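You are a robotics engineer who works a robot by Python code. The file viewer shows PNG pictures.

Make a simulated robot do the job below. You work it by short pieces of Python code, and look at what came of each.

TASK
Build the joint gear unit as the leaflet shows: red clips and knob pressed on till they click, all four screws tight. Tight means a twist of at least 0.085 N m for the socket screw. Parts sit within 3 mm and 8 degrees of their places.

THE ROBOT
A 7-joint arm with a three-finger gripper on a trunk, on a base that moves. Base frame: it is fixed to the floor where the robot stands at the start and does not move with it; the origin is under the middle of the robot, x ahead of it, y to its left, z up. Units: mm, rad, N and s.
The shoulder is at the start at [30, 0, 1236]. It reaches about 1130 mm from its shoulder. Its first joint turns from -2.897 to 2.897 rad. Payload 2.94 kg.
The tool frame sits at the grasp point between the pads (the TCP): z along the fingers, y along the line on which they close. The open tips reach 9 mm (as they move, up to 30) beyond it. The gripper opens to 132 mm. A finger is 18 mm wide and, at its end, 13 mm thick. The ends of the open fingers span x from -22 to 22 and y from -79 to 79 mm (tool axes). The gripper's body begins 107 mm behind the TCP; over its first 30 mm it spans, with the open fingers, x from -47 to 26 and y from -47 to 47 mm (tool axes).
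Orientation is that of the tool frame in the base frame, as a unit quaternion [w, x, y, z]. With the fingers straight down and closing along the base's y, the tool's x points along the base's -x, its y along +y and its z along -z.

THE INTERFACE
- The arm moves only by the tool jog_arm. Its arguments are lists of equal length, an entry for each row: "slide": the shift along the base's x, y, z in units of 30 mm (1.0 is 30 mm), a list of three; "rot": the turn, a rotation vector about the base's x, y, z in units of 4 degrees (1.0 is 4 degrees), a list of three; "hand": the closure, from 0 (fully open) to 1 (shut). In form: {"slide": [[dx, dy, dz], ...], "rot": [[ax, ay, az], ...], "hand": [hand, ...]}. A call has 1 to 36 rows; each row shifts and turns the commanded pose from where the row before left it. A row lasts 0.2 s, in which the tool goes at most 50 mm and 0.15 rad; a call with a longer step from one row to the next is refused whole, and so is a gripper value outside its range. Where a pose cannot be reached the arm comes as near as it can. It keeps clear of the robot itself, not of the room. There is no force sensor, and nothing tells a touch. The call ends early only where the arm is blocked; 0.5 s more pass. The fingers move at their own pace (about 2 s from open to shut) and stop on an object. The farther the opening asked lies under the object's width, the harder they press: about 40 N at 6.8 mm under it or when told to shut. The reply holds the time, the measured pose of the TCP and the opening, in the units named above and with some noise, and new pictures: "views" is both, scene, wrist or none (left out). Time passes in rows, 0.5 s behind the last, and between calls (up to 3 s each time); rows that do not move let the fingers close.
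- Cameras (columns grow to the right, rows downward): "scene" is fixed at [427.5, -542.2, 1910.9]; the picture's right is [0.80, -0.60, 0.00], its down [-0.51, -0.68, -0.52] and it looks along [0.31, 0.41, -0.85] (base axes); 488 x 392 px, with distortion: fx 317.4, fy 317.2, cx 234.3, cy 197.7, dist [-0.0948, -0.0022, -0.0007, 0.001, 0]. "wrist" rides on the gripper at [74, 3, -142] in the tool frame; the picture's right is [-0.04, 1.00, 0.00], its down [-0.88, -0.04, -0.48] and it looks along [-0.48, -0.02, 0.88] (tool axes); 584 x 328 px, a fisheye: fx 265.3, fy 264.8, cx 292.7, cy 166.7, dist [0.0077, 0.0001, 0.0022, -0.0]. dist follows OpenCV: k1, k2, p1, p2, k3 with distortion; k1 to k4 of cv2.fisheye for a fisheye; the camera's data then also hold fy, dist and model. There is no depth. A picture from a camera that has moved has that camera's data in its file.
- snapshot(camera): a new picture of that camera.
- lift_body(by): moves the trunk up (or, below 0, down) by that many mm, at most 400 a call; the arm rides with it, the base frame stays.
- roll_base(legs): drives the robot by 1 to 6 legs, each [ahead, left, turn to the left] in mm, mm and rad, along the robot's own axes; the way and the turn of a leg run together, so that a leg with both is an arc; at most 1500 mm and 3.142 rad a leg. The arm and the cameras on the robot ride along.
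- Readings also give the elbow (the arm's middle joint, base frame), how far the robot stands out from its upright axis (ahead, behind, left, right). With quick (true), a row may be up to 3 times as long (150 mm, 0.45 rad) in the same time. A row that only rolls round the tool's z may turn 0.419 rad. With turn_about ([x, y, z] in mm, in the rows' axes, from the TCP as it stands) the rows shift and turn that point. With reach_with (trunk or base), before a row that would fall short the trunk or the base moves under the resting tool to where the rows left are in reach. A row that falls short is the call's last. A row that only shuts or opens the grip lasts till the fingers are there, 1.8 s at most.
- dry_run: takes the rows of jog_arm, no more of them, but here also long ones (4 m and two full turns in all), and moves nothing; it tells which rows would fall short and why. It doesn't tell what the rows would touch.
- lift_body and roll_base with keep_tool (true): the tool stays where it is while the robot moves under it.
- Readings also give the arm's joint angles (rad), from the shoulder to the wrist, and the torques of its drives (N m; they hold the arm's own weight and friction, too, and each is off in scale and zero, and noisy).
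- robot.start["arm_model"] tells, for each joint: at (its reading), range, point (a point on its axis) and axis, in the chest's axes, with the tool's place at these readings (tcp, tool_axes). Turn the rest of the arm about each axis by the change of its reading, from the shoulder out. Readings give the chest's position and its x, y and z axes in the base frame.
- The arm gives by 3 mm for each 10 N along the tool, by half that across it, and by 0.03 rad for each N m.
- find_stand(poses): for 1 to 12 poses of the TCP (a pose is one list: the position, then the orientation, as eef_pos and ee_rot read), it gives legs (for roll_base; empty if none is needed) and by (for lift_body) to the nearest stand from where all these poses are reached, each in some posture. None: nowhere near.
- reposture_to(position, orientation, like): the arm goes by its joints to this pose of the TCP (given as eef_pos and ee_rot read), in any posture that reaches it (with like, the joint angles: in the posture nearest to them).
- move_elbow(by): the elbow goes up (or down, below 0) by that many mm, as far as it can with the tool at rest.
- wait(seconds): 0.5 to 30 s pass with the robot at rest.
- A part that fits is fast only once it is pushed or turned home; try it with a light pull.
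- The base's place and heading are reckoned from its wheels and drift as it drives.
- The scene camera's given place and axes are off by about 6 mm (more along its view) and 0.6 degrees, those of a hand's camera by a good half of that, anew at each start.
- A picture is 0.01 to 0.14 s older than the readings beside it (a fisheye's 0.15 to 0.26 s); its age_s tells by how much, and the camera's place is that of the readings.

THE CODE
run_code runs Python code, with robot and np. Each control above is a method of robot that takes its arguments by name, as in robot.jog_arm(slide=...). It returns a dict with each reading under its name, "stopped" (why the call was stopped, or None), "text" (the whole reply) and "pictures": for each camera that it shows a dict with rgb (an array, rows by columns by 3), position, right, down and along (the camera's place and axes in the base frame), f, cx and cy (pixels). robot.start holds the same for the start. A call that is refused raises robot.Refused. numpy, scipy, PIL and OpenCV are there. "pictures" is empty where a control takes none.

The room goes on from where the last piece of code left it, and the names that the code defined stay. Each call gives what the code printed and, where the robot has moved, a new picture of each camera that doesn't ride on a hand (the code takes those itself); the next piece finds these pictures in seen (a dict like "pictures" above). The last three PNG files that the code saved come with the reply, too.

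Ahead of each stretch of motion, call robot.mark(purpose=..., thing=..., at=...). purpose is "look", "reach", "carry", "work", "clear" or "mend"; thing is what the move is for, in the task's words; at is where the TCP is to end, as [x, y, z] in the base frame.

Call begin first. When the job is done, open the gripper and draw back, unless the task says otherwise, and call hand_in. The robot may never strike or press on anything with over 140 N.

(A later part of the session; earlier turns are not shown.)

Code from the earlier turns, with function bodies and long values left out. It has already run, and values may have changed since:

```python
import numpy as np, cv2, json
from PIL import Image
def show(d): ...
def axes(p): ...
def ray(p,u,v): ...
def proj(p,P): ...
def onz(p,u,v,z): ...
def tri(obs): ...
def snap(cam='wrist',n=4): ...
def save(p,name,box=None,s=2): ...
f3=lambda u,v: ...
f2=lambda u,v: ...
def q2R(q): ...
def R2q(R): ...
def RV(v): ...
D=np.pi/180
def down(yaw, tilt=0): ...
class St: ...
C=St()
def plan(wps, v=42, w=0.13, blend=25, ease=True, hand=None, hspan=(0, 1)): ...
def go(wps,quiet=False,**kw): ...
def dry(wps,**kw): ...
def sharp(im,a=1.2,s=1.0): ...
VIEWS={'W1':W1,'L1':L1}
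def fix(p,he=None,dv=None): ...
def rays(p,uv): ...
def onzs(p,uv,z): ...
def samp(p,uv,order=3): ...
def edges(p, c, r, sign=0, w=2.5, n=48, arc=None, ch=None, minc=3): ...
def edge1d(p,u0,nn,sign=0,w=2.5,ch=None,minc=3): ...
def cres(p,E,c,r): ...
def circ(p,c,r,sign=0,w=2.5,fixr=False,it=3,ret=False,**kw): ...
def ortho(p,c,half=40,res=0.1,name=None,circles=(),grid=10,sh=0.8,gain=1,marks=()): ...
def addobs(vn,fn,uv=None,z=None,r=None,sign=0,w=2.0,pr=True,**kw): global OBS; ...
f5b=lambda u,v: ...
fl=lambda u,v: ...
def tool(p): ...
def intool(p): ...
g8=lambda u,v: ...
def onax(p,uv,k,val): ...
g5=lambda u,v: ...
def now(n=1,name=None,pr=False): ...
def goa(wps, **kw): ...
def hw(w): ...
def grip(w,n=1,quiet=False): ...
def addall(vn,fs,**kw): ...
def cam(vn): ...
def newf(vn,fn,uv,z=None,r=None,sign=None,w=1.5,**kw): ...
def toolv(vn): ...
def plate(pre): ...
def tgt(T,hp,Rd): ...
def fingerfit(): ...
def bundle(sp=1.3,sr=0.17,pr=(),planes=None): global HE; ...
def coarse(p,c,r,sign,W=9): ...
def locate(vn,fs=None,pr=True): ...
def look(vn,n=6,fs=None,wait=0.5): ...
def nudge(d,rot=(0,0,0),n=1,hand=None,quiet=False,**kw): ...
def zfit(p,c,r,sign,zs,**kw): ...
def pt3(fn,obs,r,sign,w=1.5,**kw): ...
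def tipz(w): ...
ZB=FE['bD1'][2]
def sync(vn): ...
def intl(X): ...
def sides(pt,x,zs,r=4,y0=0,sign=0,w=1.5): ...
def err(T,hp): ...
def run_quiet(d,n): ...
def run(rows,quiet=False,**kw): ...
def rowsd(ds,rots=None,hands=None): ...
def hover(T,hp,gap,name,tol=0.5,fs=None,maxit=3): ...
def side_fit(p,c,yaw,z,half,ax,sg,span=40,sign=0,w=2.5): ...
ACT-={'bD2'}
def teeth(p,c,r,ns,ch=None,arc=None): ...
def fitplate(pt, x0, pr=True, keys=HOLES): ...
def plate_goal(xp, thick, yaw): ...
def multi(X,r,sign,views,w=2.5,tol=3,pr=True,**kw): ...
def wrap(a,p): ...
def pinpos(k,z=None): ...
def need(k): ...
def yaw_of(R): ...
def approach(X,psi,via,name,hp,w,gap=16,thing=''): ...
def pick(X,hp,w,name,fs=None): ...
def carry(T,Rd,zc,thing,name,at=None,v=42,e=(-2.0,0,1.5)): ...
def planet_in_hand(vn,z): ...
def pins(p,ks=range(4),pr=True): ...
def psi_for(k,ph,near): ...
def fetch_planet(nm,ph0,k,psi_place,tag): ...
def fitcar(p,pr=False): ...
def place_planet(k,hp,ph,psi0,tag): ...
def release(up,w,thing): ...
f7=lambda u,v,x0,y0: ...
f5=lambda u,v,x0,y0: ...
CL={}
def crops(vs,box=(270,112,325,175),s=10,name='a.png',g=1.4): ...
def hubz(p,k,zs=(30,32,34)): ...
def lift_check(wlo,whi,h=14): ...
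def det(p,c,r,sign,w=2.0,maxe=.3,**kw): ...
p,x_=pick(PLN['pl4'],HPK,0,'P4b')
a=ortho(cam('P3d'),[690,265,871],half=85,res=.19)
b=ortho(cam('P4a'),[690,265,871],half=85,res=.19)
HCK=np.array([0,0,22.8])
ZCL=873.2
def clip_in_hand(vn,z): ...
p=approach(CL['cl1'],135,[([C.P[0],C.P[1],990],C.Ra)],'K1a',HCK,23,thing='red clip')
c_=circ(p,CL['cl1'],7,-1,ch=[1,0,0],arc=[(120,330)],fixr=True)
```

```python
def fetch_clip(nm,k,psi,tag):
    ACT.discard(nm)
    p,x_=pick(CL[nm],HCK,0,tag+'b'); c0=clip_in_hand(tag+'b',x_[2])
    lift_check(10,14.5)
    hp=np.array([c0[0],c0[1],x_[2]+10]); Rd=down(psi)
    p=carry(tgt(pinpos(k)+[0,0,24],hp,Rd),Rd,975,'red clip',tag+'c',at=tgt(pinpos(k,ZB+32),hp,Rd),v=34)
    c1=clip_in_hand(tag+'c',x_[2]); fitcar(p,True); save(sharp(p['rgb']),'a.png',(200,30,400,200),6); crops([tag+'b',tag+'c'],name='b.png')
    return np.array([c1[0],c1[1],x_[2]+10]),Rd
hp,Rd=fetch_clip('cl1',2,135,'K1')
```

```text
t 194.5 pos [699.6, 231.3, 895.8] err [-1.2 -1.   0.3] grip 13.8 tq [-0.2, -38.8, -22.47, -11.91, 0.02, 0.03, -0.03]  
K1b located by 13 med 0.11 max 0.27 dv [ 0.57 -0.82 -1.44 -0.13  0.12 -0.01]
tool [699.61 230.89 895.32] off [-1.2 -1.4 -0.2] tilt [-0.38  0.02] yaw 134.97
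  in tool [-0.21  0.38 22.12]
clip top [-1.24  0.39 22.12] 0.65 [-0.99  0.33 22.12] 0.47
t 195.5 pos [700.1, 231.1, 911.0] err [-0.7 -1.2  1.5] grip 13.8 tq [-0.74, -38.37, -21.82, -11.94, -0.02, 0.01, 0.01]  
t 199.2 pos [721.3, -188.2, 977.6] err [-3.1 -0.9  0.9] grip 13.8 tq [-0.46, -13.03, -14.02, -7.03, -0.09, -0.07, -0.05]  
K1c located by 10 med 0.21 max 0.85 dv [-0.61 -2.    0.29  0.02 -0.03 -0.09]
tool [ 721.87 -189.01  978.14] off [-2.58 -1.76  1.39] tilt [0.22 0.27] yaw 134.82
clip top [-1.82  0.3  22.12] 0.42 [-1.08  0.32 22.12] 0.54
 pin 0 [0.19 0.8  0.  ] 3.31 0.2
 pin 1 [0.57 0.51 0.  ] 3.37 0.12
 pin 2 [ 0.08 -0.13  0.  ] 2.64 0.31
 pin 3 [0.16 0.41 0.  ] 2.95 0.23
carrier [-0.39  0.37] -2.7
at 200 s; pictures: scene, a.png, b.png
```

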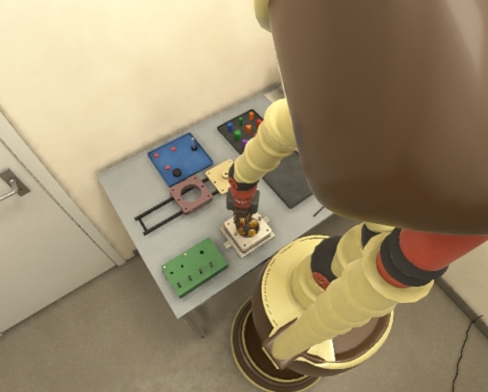

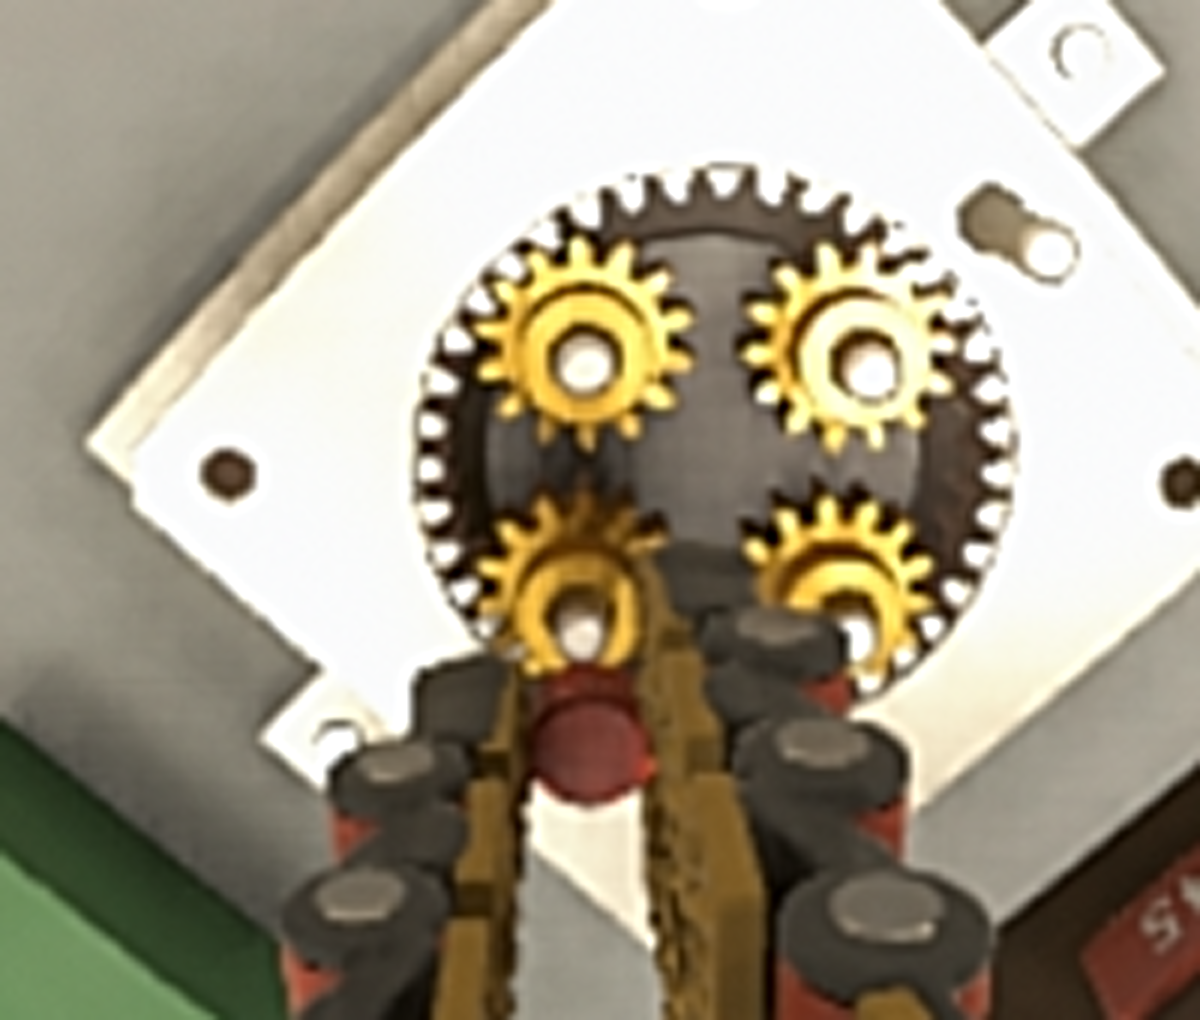

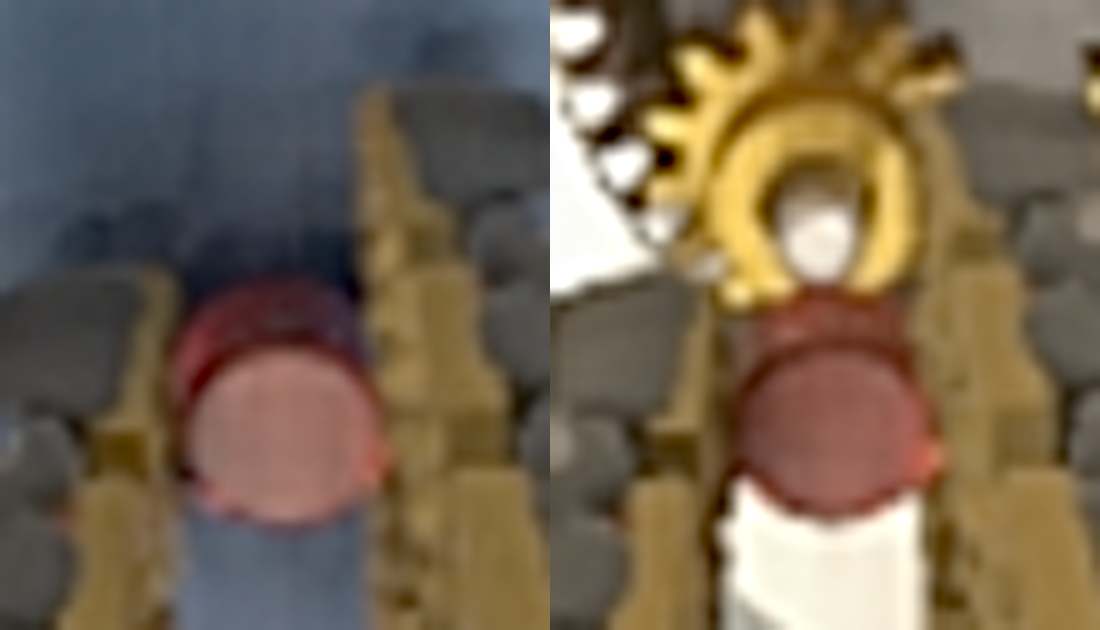

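```python
def inhand_view(vns,z,h,r,c,name='a.png',half=16,gain=1.4):
    ims=[]
    for vn in vns:
        pt=intool(VIEWS[vn])
        for zz in (z,z+h): ims.append(ortho(pt,[0,0,zz],half=half,res=half/220,circles=[(c[0],c[1],r)],grid=5,gain=gain))
    Image.fromarray(np.hstack(ims)).save(name)
inhand_view(['K1b','K1c'],22.1,10,7.3,[-.8,.35])
```

```text
at 200 s; pictures: a.png
```

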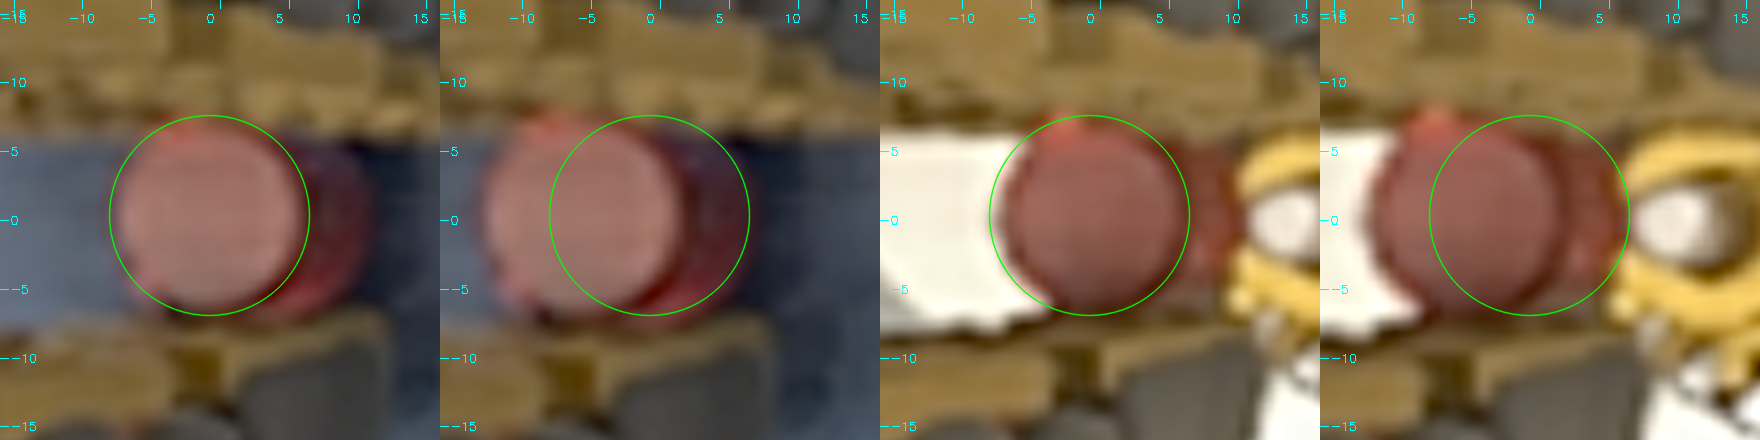

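```python
def state(tag,wait=0.5):
    p=look(tag,wait=wait); print('   cap bottom above base',round((C.P+C.Ra@hp)[2]-ZB,2),'force ~',round((C.e[2]-E0)/.3,1),'N'); return p
hp=np.array([-.5,.15,32.1]); k=2
goa([(tgt(pinpos(k)+[0,0,2],hp,Rd),Rd)],v=22,quiet=True)
p=look('K1d'); err(pinpos(k),hp)
d=hover(pinpos(k),hp,1.0,'K1e',tol=.6,maxit=2); E0=C.e[2]
robot.mark(purpose='work',thing='red clip',at=list(tgt(pinpos(k,ZB+32),hp,Rd)))
run(rowsd([[-d[0]*.7,-d[1]*.7,-d[2]-.5],[0,0,-3],[0,0,-3]]))
p=state('K1f'); err(pinpos(k),hp); crops(['K1d','K1f'],box=(250,100,345,190),s=8)
```

```text
K1d located by 9 med 0.19 max 0.75 dv [-0.02 -2.12  0.28  0.41 -0.29 -0.69]
tool [ 722.3  -187.7   956.82] off [-2.6  -1.76  1.98] tilt [0.18 0.28] yaw 134.8
  err [0.08 0.15 2.59] tool axes [ 0.18 -0.05 -2.59]
K1e_0 located by 9 med 0.12 max 0.73 dv [ 0.06 -0.79 -1.03 -0.07 -0.05 -0.08]
tool [ 722.24 -187.95  954.59] off [-2.58 -1.86  1.35] tilt [-0.11 -0.13] yaw 135.28
  err [-0.14 -0.33  0.37] tool axes [-0.33  0.13 -0.36]
t 202.9 pos [722.8, -186.7, 948.9] err [-2.1 -0.8  2.5] grip 13.8 tq [-0.57, -14.28, -14.07, -6.1, 0.17, -0.08, -0.16]  
K1f located by 8 med 0.37 max 0.74 dv [-1.52 -0.19  0.33 -0.12 -0.01 -0.18]
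tool [ 722.19 -187.3   948.4 ] off [-2.72 -1.43  2.02] tilt [-0.17 -0.11] yaw 135.28
   cap bottom above base 34.48 force ~ 2.3 N
  err [-0.22  0.34 -5.82] tool axes [ 0.11 -0.4   5.82]
at 203 s; pictures: scene, a.png
```

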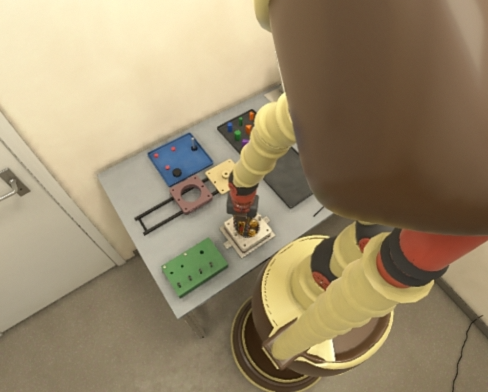

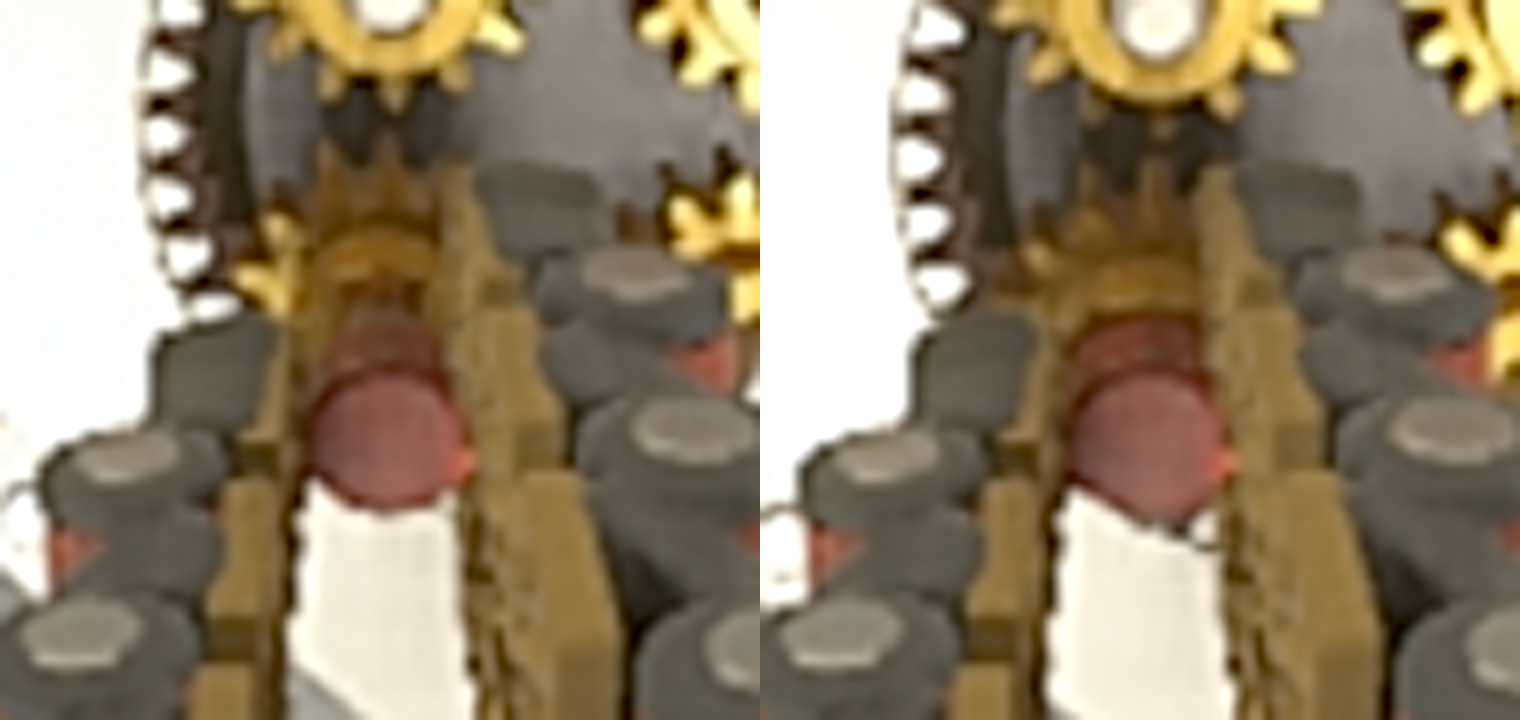

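```python
for i in range(4):
    nudge([0,0,-3.3]); p=state('K1g%d'%i,wait=0)
crops(['K1f','K1g3'],box=(250,100,345,190),s=8)
```

```text
t 203.8 pos [722.6, -186.7, 948.5] err [-2.3 -0.8  5.4] grip 13.8 tq [0.74, -11.07, -11.02, -5.46, -0.28, -0.2, 0.06]  
K1g0 located by 8 med 0.37 max 0.8 dv [-1.46  0.04  0.46 -0.21 -0.05 -0.2 ]
tool [ 722.22 -187.24  948.41] off [-2.69 -1.38  5.33] tilt [-0.21 -0.14] yaw 135.27
   cap bottom above base 34.49 force ~ 13.3 N
t 204.3 pos [722.5, -187.0, 948.6] err [-2.4 -1.1  8.8] grip 13.8 tq [0.57, -8.11, -9.03, -4.73, -0.48, -0.69, -0.01]  
K1g1 located by 9 med 0.28 max 1.04 dv [-1.11 -0.73  0.45 -0.03  0.   -0.18]
tool [ 721.94 -187.21  948.  ] off [-2.97 -1.35  8.22] tilt [-0.27  0.01] yaw 135.26
   cap bottom above base 34.07 force ~ 22.9 N
t 204.8 pos [722.2, -186.8, 948.2] err [-2.7 -0.9 11.7] grip 13.8 tq [2.74, -5.54, -6.82, -3.53, -0.61, -1.13, -0.07]  
K1g2 located by 8 med 0.24 max 0.85 dv [-0.17 -1.63 -0.54 -0.06 -0.06 -0.15]
tool [ 721.38 -186.78  947.81] off [-3.53 -0.92 11.33] tilt [-0.27 -0.1 ] yaw 135.25
   cap bottom above base 33.88 force ~ 33.3 N
t 205.3 pos [721.5, -185.3, 948.1] err [-3.4  0.6 14.9] grip 13.8 tq [2.94, -3.71, -5.2, -2.93, -0.71, -1.07, -0.04]  
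K1g3 located by 9 med 0.27 max 0.86 dv [ 0.59  0.38  0.51 -0.19 -0.14 -0.17]
tool [ 721.18 -186.6   947.34] off [-3.73 -0.73 14.16] tilt [-0.41 -0.03] yaw 135.25
   cap bottom above base 33.42 force ~ 42.7 N
at 205 s; pictures: scene, a.png
```

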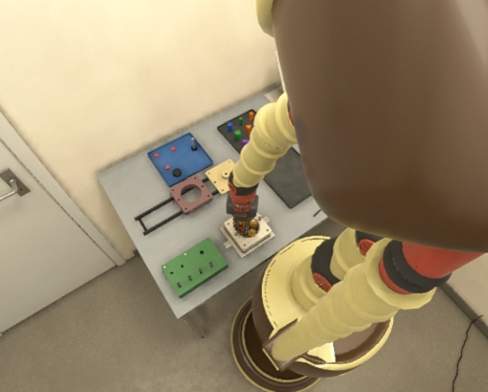

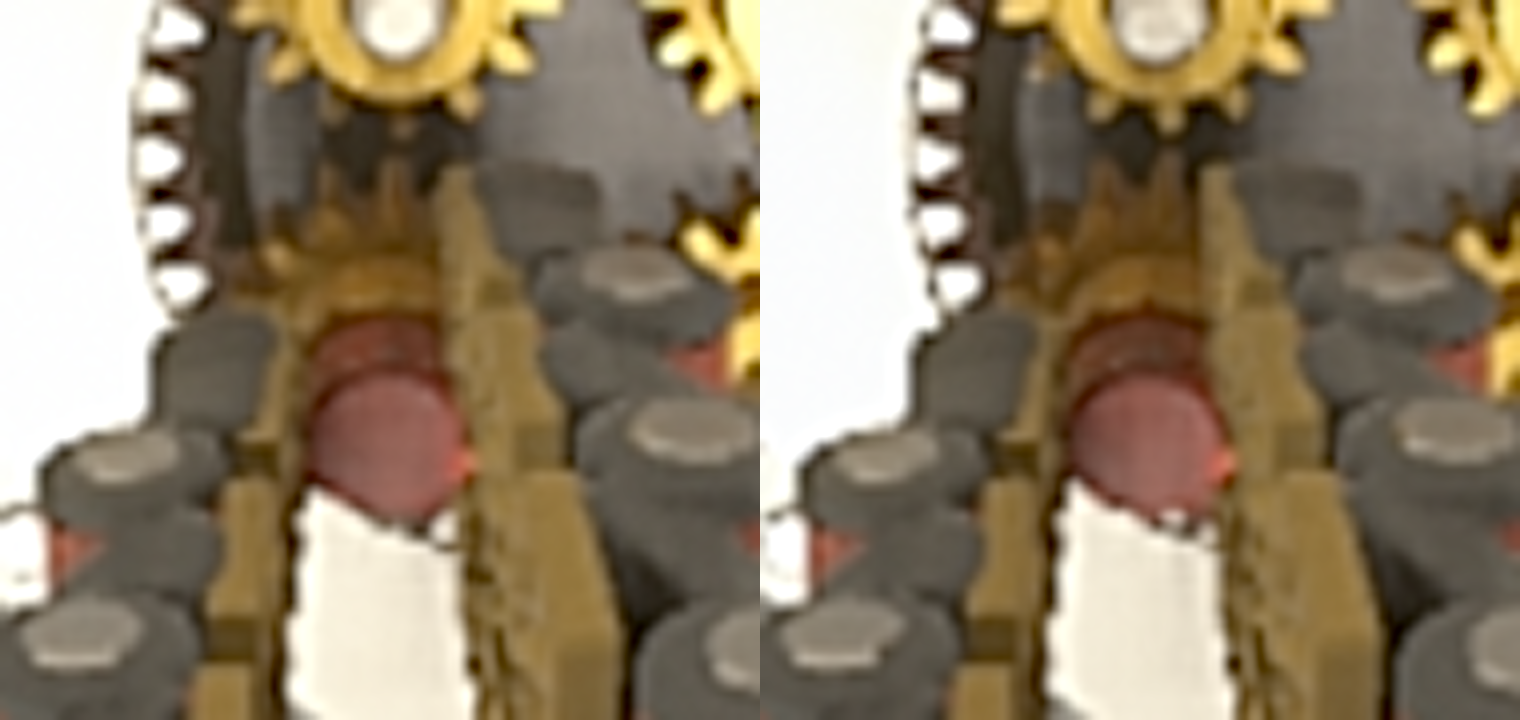

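```python
run(rowsd([[0,0,7],[0,0,6],[0,0,2],[0,0,2]]))
p=state('K1h'); crops(['K1f','K1h'],box=(250,80,365,190),s=7); pins(p)
```

```text
t 206.5 pos [724.0, -185.9, 950.1] err [-0.9 -0.  -0.1] grip 13.8 tq [-0.19, -15.12, -16.17, -6.76, 0.09, 0.28, 0.04]  
K1h located by 9 med 0.15 max 0.75 dv [-0.43  0.52  0.28 -0.02 -0.12 -0.16]
tool [ 723.23 -186.85  950.11] off [-1.68 -0.98 -0.07] tilt [-0.2  -0.04] yaw 135.3
   cap bottom above base 36.18 force ~ -4.7 N
 pin 0 [0.82 1.45 0.  ] 2.92 0.42
 pin 1 [0.49 0.65 0.  ] 2.72 0.28
 pin 3 [-0.68  0.15  0.  ] 4.14 0.37
at 207 s; pictures: scene, a.png
```

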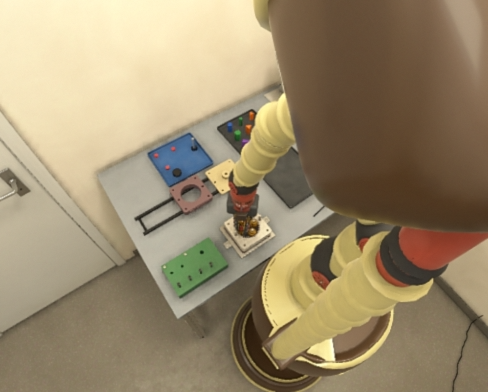

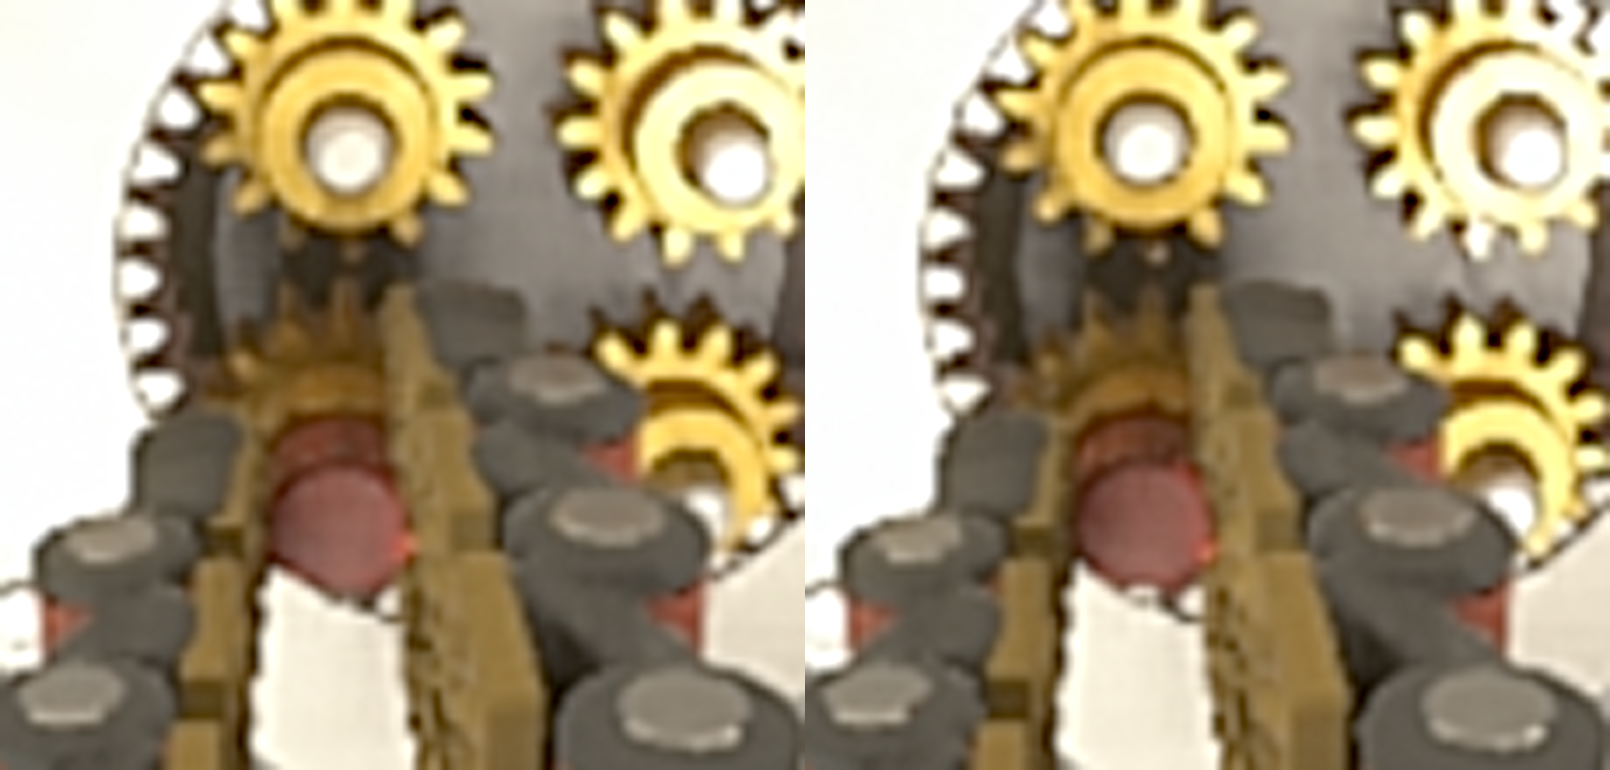

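```python
nudge([0,0,2.5])
p=state('K1i'); crops(['K1f','K1i'],box=(250,80,365,190),s=7); pins(p)
```

```text
t 207.5 pos [723.2, -187.1, 952.8] err [-1.7 -1.2  0.1] grip 13.8 tq [-0.55, -15.02, -15.52, -6.55, 0.16, 0.52, -0.09]  
K1i located by 10 med 0.32 max 1.26 dv [-1.21  0.3  -0.06 -0.13 -0.12 -0.04]
tool [ 723.23 -187.32  952.77] off [-1.68 -1.46  0.09] tilt [-0.22 -0.02] yaw 135.32
   cap bottom above base 38.84 force ~ -4.2 N
 pin 0 [0.74 0.49 0.  ] 2.91 0.29
 pin 1 [-0.33 -0.    0.  ] 2.72 0.44
 pin 3 [ 1.41 -1.35  0.  ] 2.56 0.37
at 208 s; pictures: scene, a.png
```

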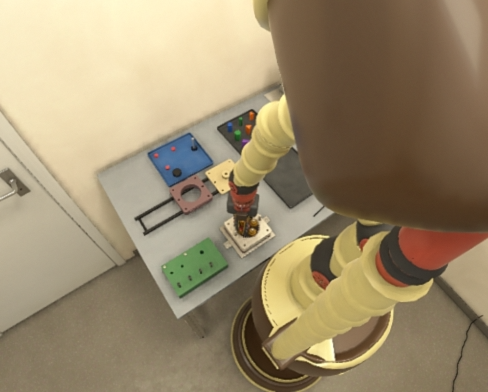

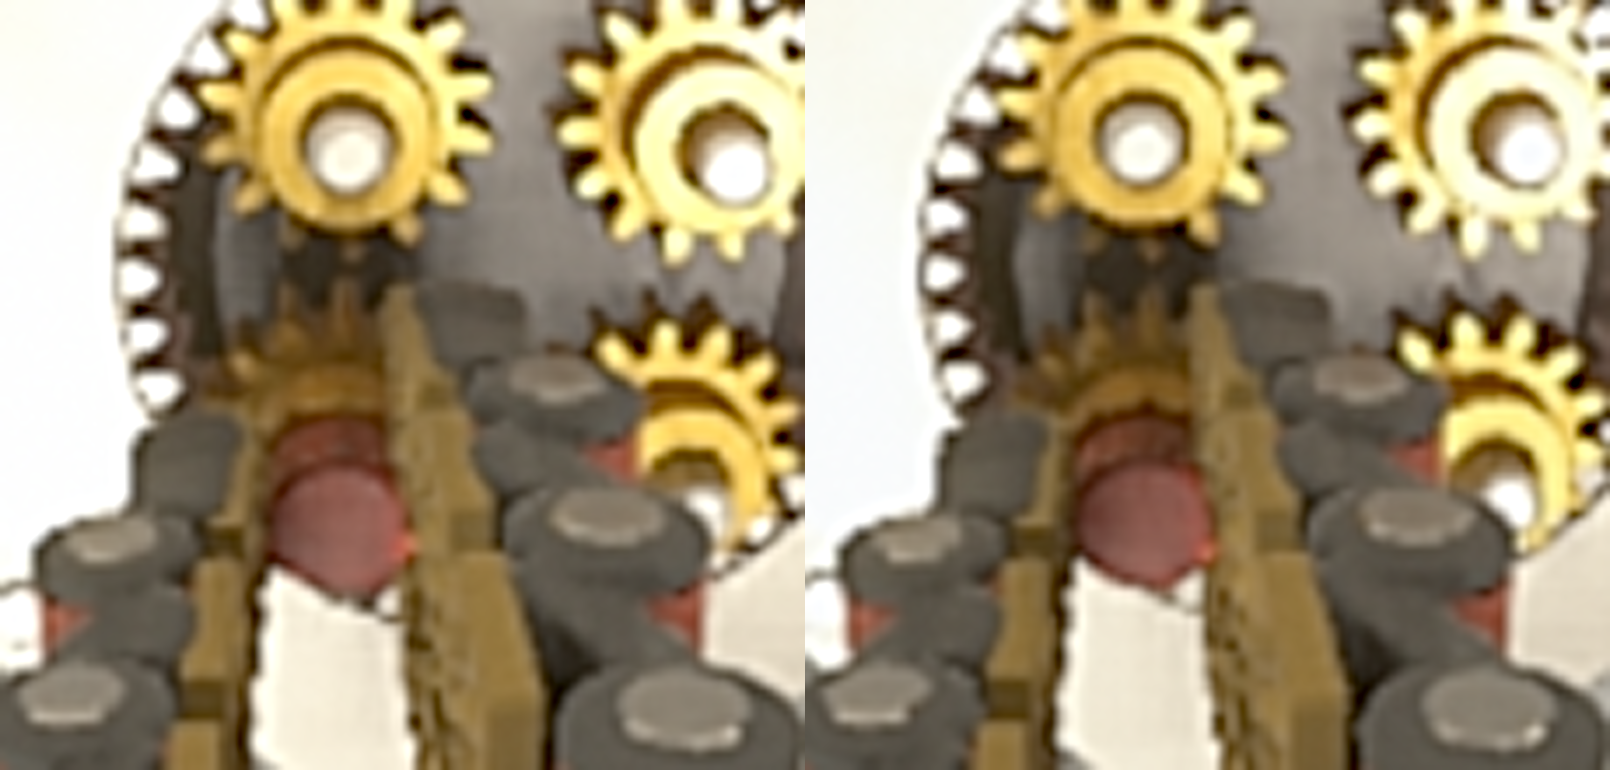

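```python
run(rowsd([[0,0,-4],[0,0,-4]]))
p=state('K1j',wait=0)
assert (C.P+C.Ra@hp)[2]-ZB<35.2
release(2,21,'red clip')
p=look('K1k',wait=0); fitcar(p,True); save(sharp(p['rgb']),'b.png',(200,30,400,200),5)
p=approach(CL['cl4'],90,[([C.P[0],C.P[1],990],C.Ra)],'K2a',HCK,22,thing='red clip')
c_=circ(p,CL['cl4'],7,-1,ch=[1,0,0],arc=[(75,285)],fixr=True); print(c_,CL['cl4']); err(CL['cl4'],HCK); save(p,'a.png',None,2)
```

```text
t 208.9 pos [722.5, -187.7, 947.5] err [-2.4 -1.8  2.8] grip 13.8 tq [0.43, -12.93, -13.07, -5.93, -0.13, 0.09, -0.01]  
K1j located by 8 med 0.24 max 0.85 dv [ 0.54  0.44  0.5  -0.18 -0.18 -0.17]
tool [ 721.96 -187.58  948.44] off [-2.95 -1.71  3.77] tilt [-0.01 -0.03] yaw 135.29
   cap bottom above base 34.52 force ~ 8.1 N
K1k located by 9 med 0.2 max 0.81 dv [ 0.34 -0.59  0.37 -0.08 -0.09 -0.08]
tool [ 722.95 -187.93  948.04] off [-1.96 -2.06  1.36] tilt [-0.15 -0.03] yaw 135.1
 pin 0 [0.08 0.17 0.  ] 2.74 0.2
 pin 1 [-0.19 -0.23  0.  ] 2.71 0.32
carrier [-0.31  0.2 ] -2.04
t 214.2 pos [656.6, 308.1, 910.7] err [-2.5 -1.   0.2] grip 21.5 tq [-0.54, -43.04, -23.64, -13.18, -0.09, 0.14, -0.02]  
K2a located by 8 med 0.14 max 0.3 dv [ 0.39 -2.12 -0.96  0.26  0.1  -0.12]
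tool [657.16 307.15 911.45] off [-1.92 -1.92  0.95] tilt [0.23 0.32] yaw 90.03
(array([657.08414687, 309.19909602, 873.2       ]), 7, 0.25, 28) [657.57713807 309.07148114 873.2       ]
  err [-0.33 -1.79 15.45] tool axes [ -0.26   1.71 -15.47]
at 215 s; pictures: scene, b.png, a.png
```

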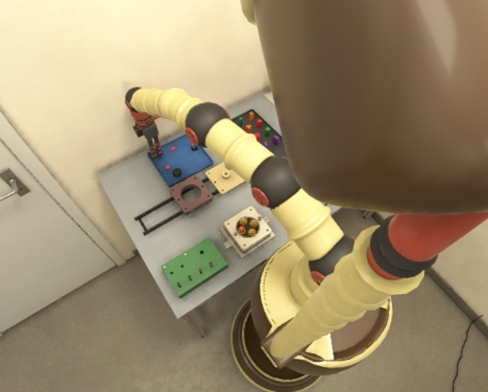

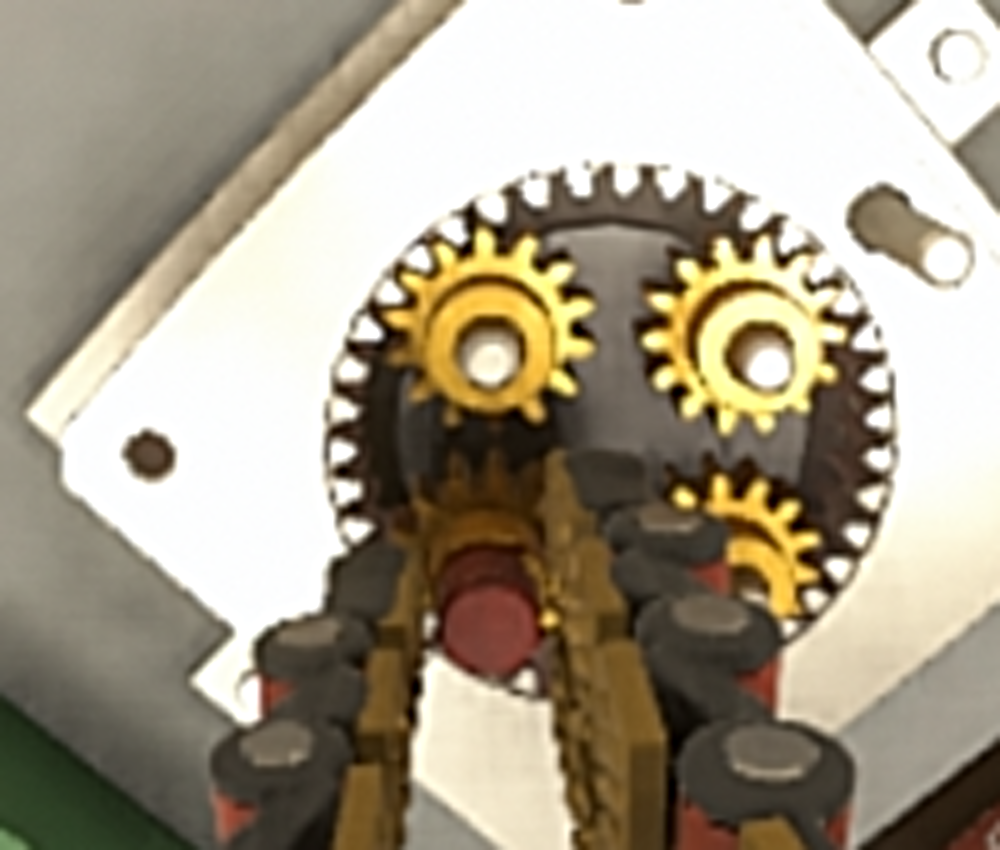

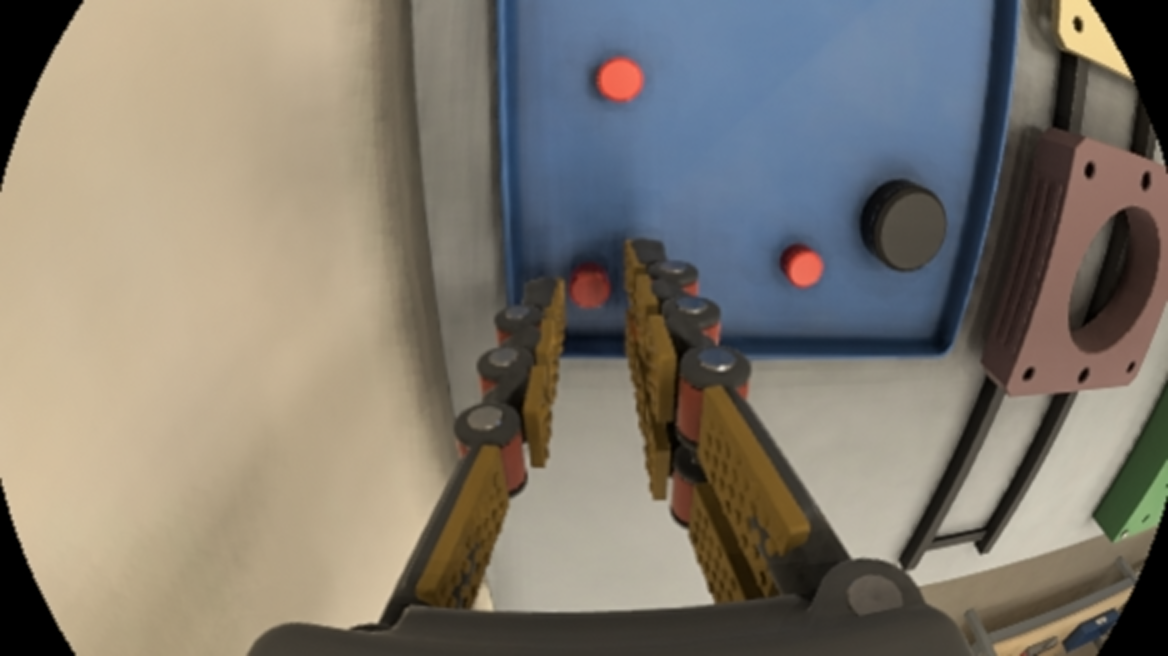

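```python
def clip_in_hand(vn,z):
    pt=intool(VIEWS[vn]); q=circ(pt,[0,0.3,z],7.2,-1,w=2.5,ch=[1,0,-1],arc=[(115,246)],fixr=True); q2=circ(pt,[0,0.3,z+10],7.2,-1,w=2.5,ch=[1,0,-1],arc=[(-55,56)],fixr=True)
    print('clip top',q[0].round(2),q[2],'bottom',q2[0].round(2),q2[2]); return q[0],q2[0]
def fetch_clip(nm,k,psi,tag):
    ACT.discard(nm)
    p,x_=pick(CL[nm],HCK,0,tag+'b'); c0,c1=clip_in_hand(tag+'b',x_[2])
    lift_check(10,15)
    hp=np.array([(c0[0]+c1[0])/2+.1,.25,x_[2]+10]); Rd=down(psi)
    p=carry(tgt(pinpos(k)+[0,0,24],hp,Rd),Rd,975,'red clip',tag+'c',at=tgt(pinpos(k,ZB+34),hp,Rd),v=34)
    fitcar(p,True); save(sharp(p['rgb']),'b.png',(200,30,400,200),5); inhand_view([tag+'b',tag+'c'],x_[2],10,7.3,hp); print('hp',hp)
    return hp,Rd
print(clip_in_hand('K1b',22.1))
CL['cl4'][0]=657.3
hp,Rd=fetch_clip('cl4',1,45,'K2')
```

```text
clip top [-0.62  0.32 22.1 ] 0.34 bottom [-0.3   0.09 32.1 ] 0.14
(array([-0.61641627,  0.32200981, 22.1       ]), array([-0.30125847,  0.09163366, 32.1       ]))
t 216.2 pos [656.9, 310.4, 895.4] err [-2.2 -0.5  0.4] grip 13.4 tq [-0.49, -43.18, -23.65, -13.4, -0.02, 0.11, 0.06]  
K2b located by 5 med 0.08 max 0.44 dv [ 0.69 -1.34 -0.38  0.11 -0.05 -0.05]
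tool [657.08 309.09 895.55] off [-2.05 -1.77  0.5 ] tilt [0.36 0.04] yaw 89.99
  in tool [ 0.08  0.04 22.35]
clip top [-0.03  0.13 22.35] 0.37 bottom [ 0.49  0.32 32.35] 0.14
t 217.2 pos [656.2, 309.4, 909.8] err [-2.9 -1.5  0.8] grip 13.4 tq [-0.49, -42.63, -23.14, -13.49, -0.03, 0.17, -0.03]  
t 221.9 pos [748.7, -163.9, 976.1] err [-2.3 -0.7 -0.9] grip 13.4 tq [-1.02, -15.43, -14.9, -7.08, -0.01, 0.08, 0.02]  
K2c located by 21 med 0.16 max 0.82 dv [ 0.06 -0.52  0.16  0.1  -0.1  -0.02]
tool [ 747.49 -164.56  977.63] off [-3.5  -1.4   0.66] tilt [-0.02 -0.25] yaw 45.26
 pin 0 [ 0.51 -0.56  0.  ] 3.21 0.24
 pin 1 [ 0.57 -0.04  0.  ] 3.58 0.32
 pin 3 [ 0.4  -0.23  0.  ] 2.93 0.19
carrier [ 0.15 -0.  ] -2.41
hp [ 0.32968202  0.25       32.34649022]
at 222 s; pictures: scene, b.png, a.png
```

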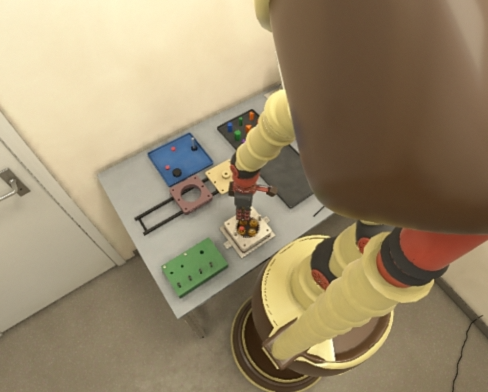

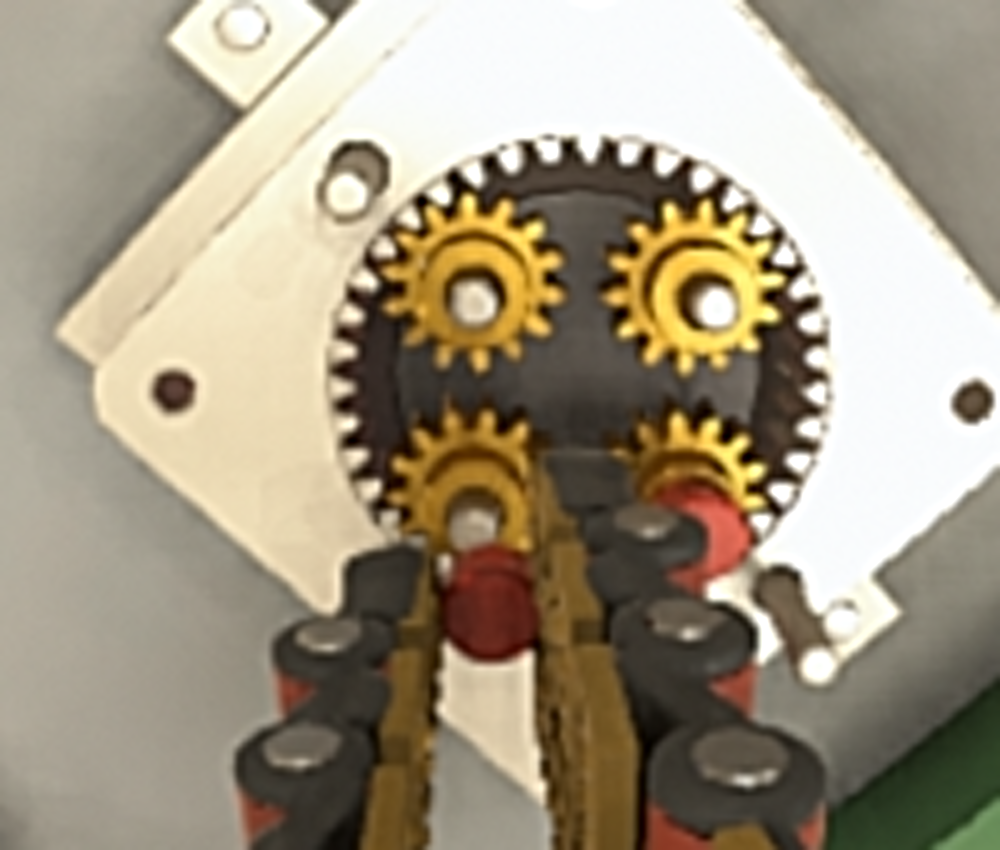

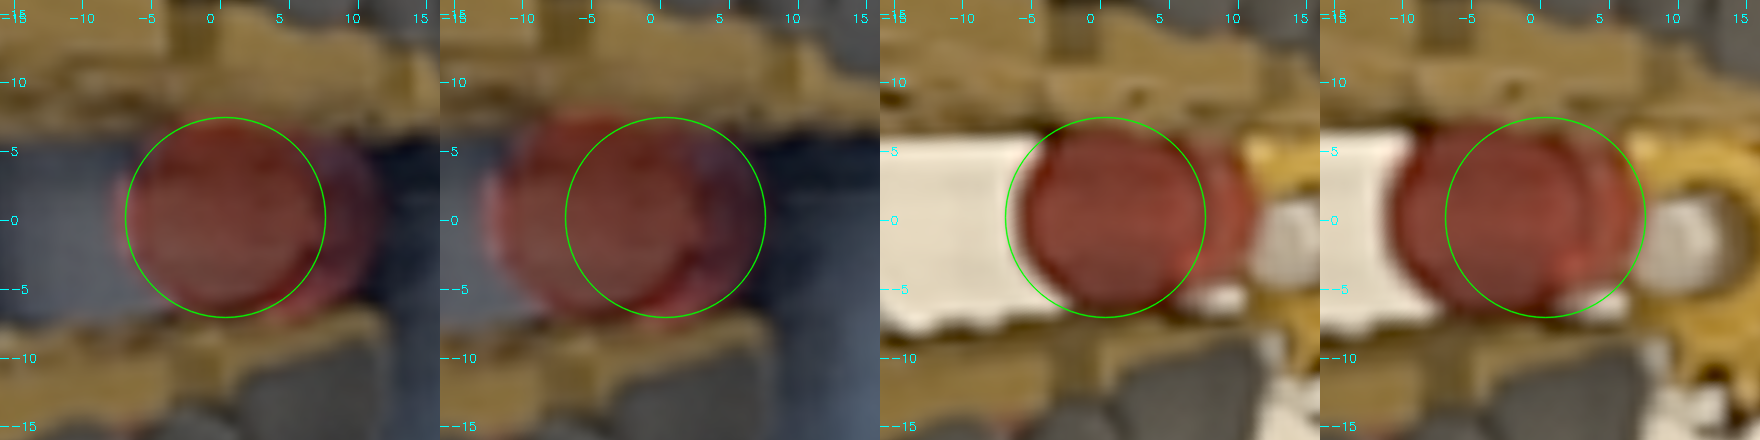

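```python
def press_clip(k,tag):
    global E0
    goa([(tgt(pinpos(k)+[0,0,1.5],hp,Rd),Rd)],v=22,quiet=True)
    p=look(tag+'d'); err(pinpos(k),hp)
    d=hover(pinpos(k),hp,1.0,tag+'e',tol=.75,maxit=2); E0=C.e[2]
    robot.mark(purpose='work',thing='red clip',at=list(tgt(pinpos(k,ZB+34),hp,Rd)))
    run(rowsd([[-d[0]*.7,-d[1]*.7,-d[2]-.5],[0,0,-3],[0,0,-3.5]]),quiet=True)
    p=state(tag+'f',wait=0); zb=(C.P+C.Ra@hp)[2]-ZB
    if zb>36: print('NOT ON'); crops([tag+'d',tag+'f'],box=(250,80,365,190),s=7); return
    run(rowsd([[0,0,-6],[0,0,-6],[0,0,0]]))
    p=state(tag+'g',wait=0)
    run(rowsd([[0,0,6],[0,0,6],[0,0,3],[0,0,3]]))
    p=state(tag+'h'); crops([tag+'f',tag+'h'],box=(235,80,365,200),s=6)
press_clip(1,'K2')
```

```text
K2d located by 19 med 0.18 max 1.08 dv [-0.38 -0.13 -0.32  0.14  0.06 -0.17]
tool [ 749.85 -162.47  955.55] off [-3.26 -0.49  0.24] tilt [0.3  0.12] yaw 44.72
  err [0.4  0.97 1.08] tool axes [-0.41 -0.97 -1.07]
K2e_0 located by 19 med 0.21 max 0.98 dv [-1.44 -0.52  0.16  0.03 -0.04 -0.07]
tool [ 749.21 -164.36  955.99] off [-3.51 -1.41  0.75] tilt [0.35 0.13] yaw 44.73
  err [-0.21 -0.91  1.51] tool axes [ 0.5   0.78 -1.52]
K2e_1 located by 18 med 0.15 max 0.98 dv [-1.63  0.1   0.22  0.02 -0.02 -0.06]
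tool [ 749.78 -163.31  955.99] off [-3.15 -1.28  0.75] tilt [0.34 0.06] yaw 44.74
  err [0.35 0.09 1.51] tool axes [ 0.18 -0.32 -1.51]
K2f located by 17 med 0.14 max 0.9 dv [ 0.29 -0.72  0.15 -0.02  0.01 -0.05]
tool [ 749.84 -163.86  950.56] off [-2.85 -1.76  3.83] tilt [0.35 0.01] yaw 44.74
   cap bottom above base 36.39 force ~ 10.3 N
NOT ON
at 227 s; pictures: scene, a.png
```

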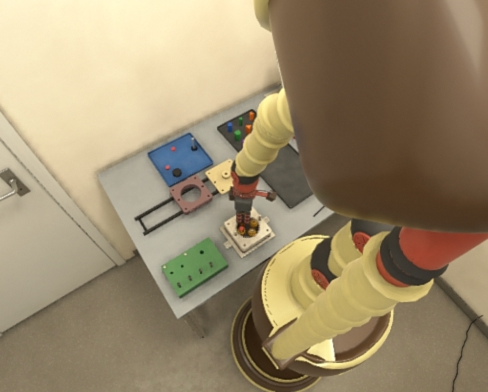

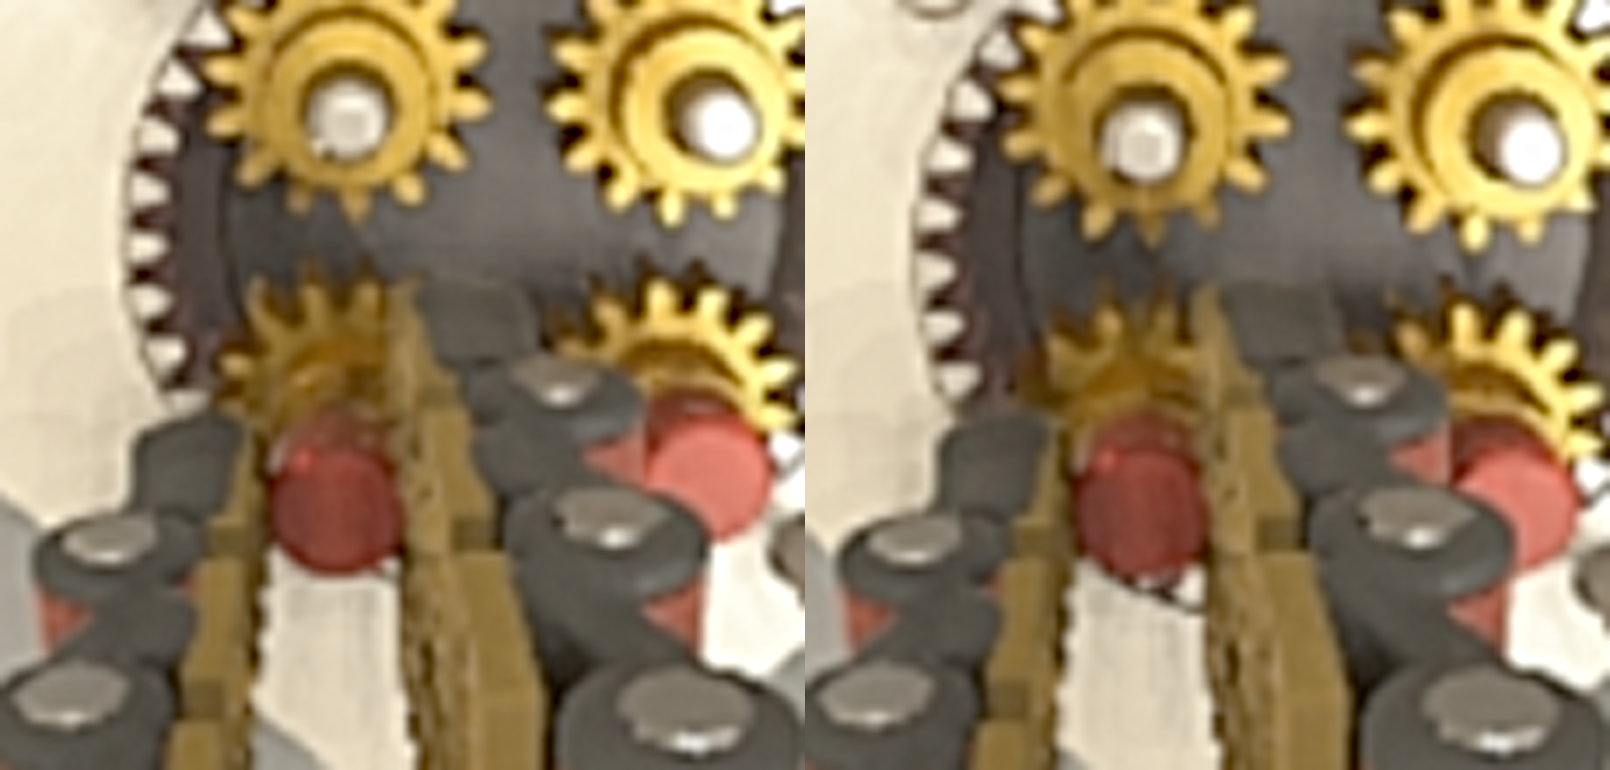

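```python
def press_pull(tag,a=12):
    run(rowsd([[0,0,-a/2],[0,0,-a/2],[0,0,0]]))
    p=state(tag+'g',wait=0); zb=(C.P+C.Ra@hp)[2]-ZB
    up=C.e[2]-E0+(34.5-zb)+4.3
    run(rowsd([[0,0,up*.35],[0,0,up*.35],[0,0,up*.17],[0,0,up*.13]]))
    p=state(tag+'h'); crops([tag+'g',tag+'h'],box=(235,80,365,200),s=6)
press_pull('K2',11)
```

```text
t 228.1 pos [750.5, -159.3, 947.4] err [-2.2  2.8 11.7] grip 13.4 tq [-0.41, -4.89, -4.9, -0.57, 0.16, 0.59, -0.05]  
K2g located by 15 med 0.11 max 1.29 dv [-0.34 -1.44 -0.96  0.21 -0.08 -0.22]
tool [ 749.22 -159.89  946.91] off [-3.47  2.22 11.19] tilt [0.36 0.49] yaw 44.65
   cap bottom above base 32.74 force ~ 34.8 N
t 229.1 pos [749.6, -164.0, 951.0] err [-3.1 -1.9 -1.2] grip 13.4 tq [-1.28, -16.59, -16.26, -7.06, 0.09, 0.59, -0.01]  
K2h located by 17 med 0.19 max 1.21 dv [-1.11 -0.61  0.22  0.05 -0.05 -0.16]
tool [ 749.38 -164.18  950.71] off [-3.31 -2.08 -1.52] tilt [0.32 0.27] yaw 44.72
   cap bottom above base 36.53 force ~ -7.6 N
at 230 s; pictures: scene, a.png
```

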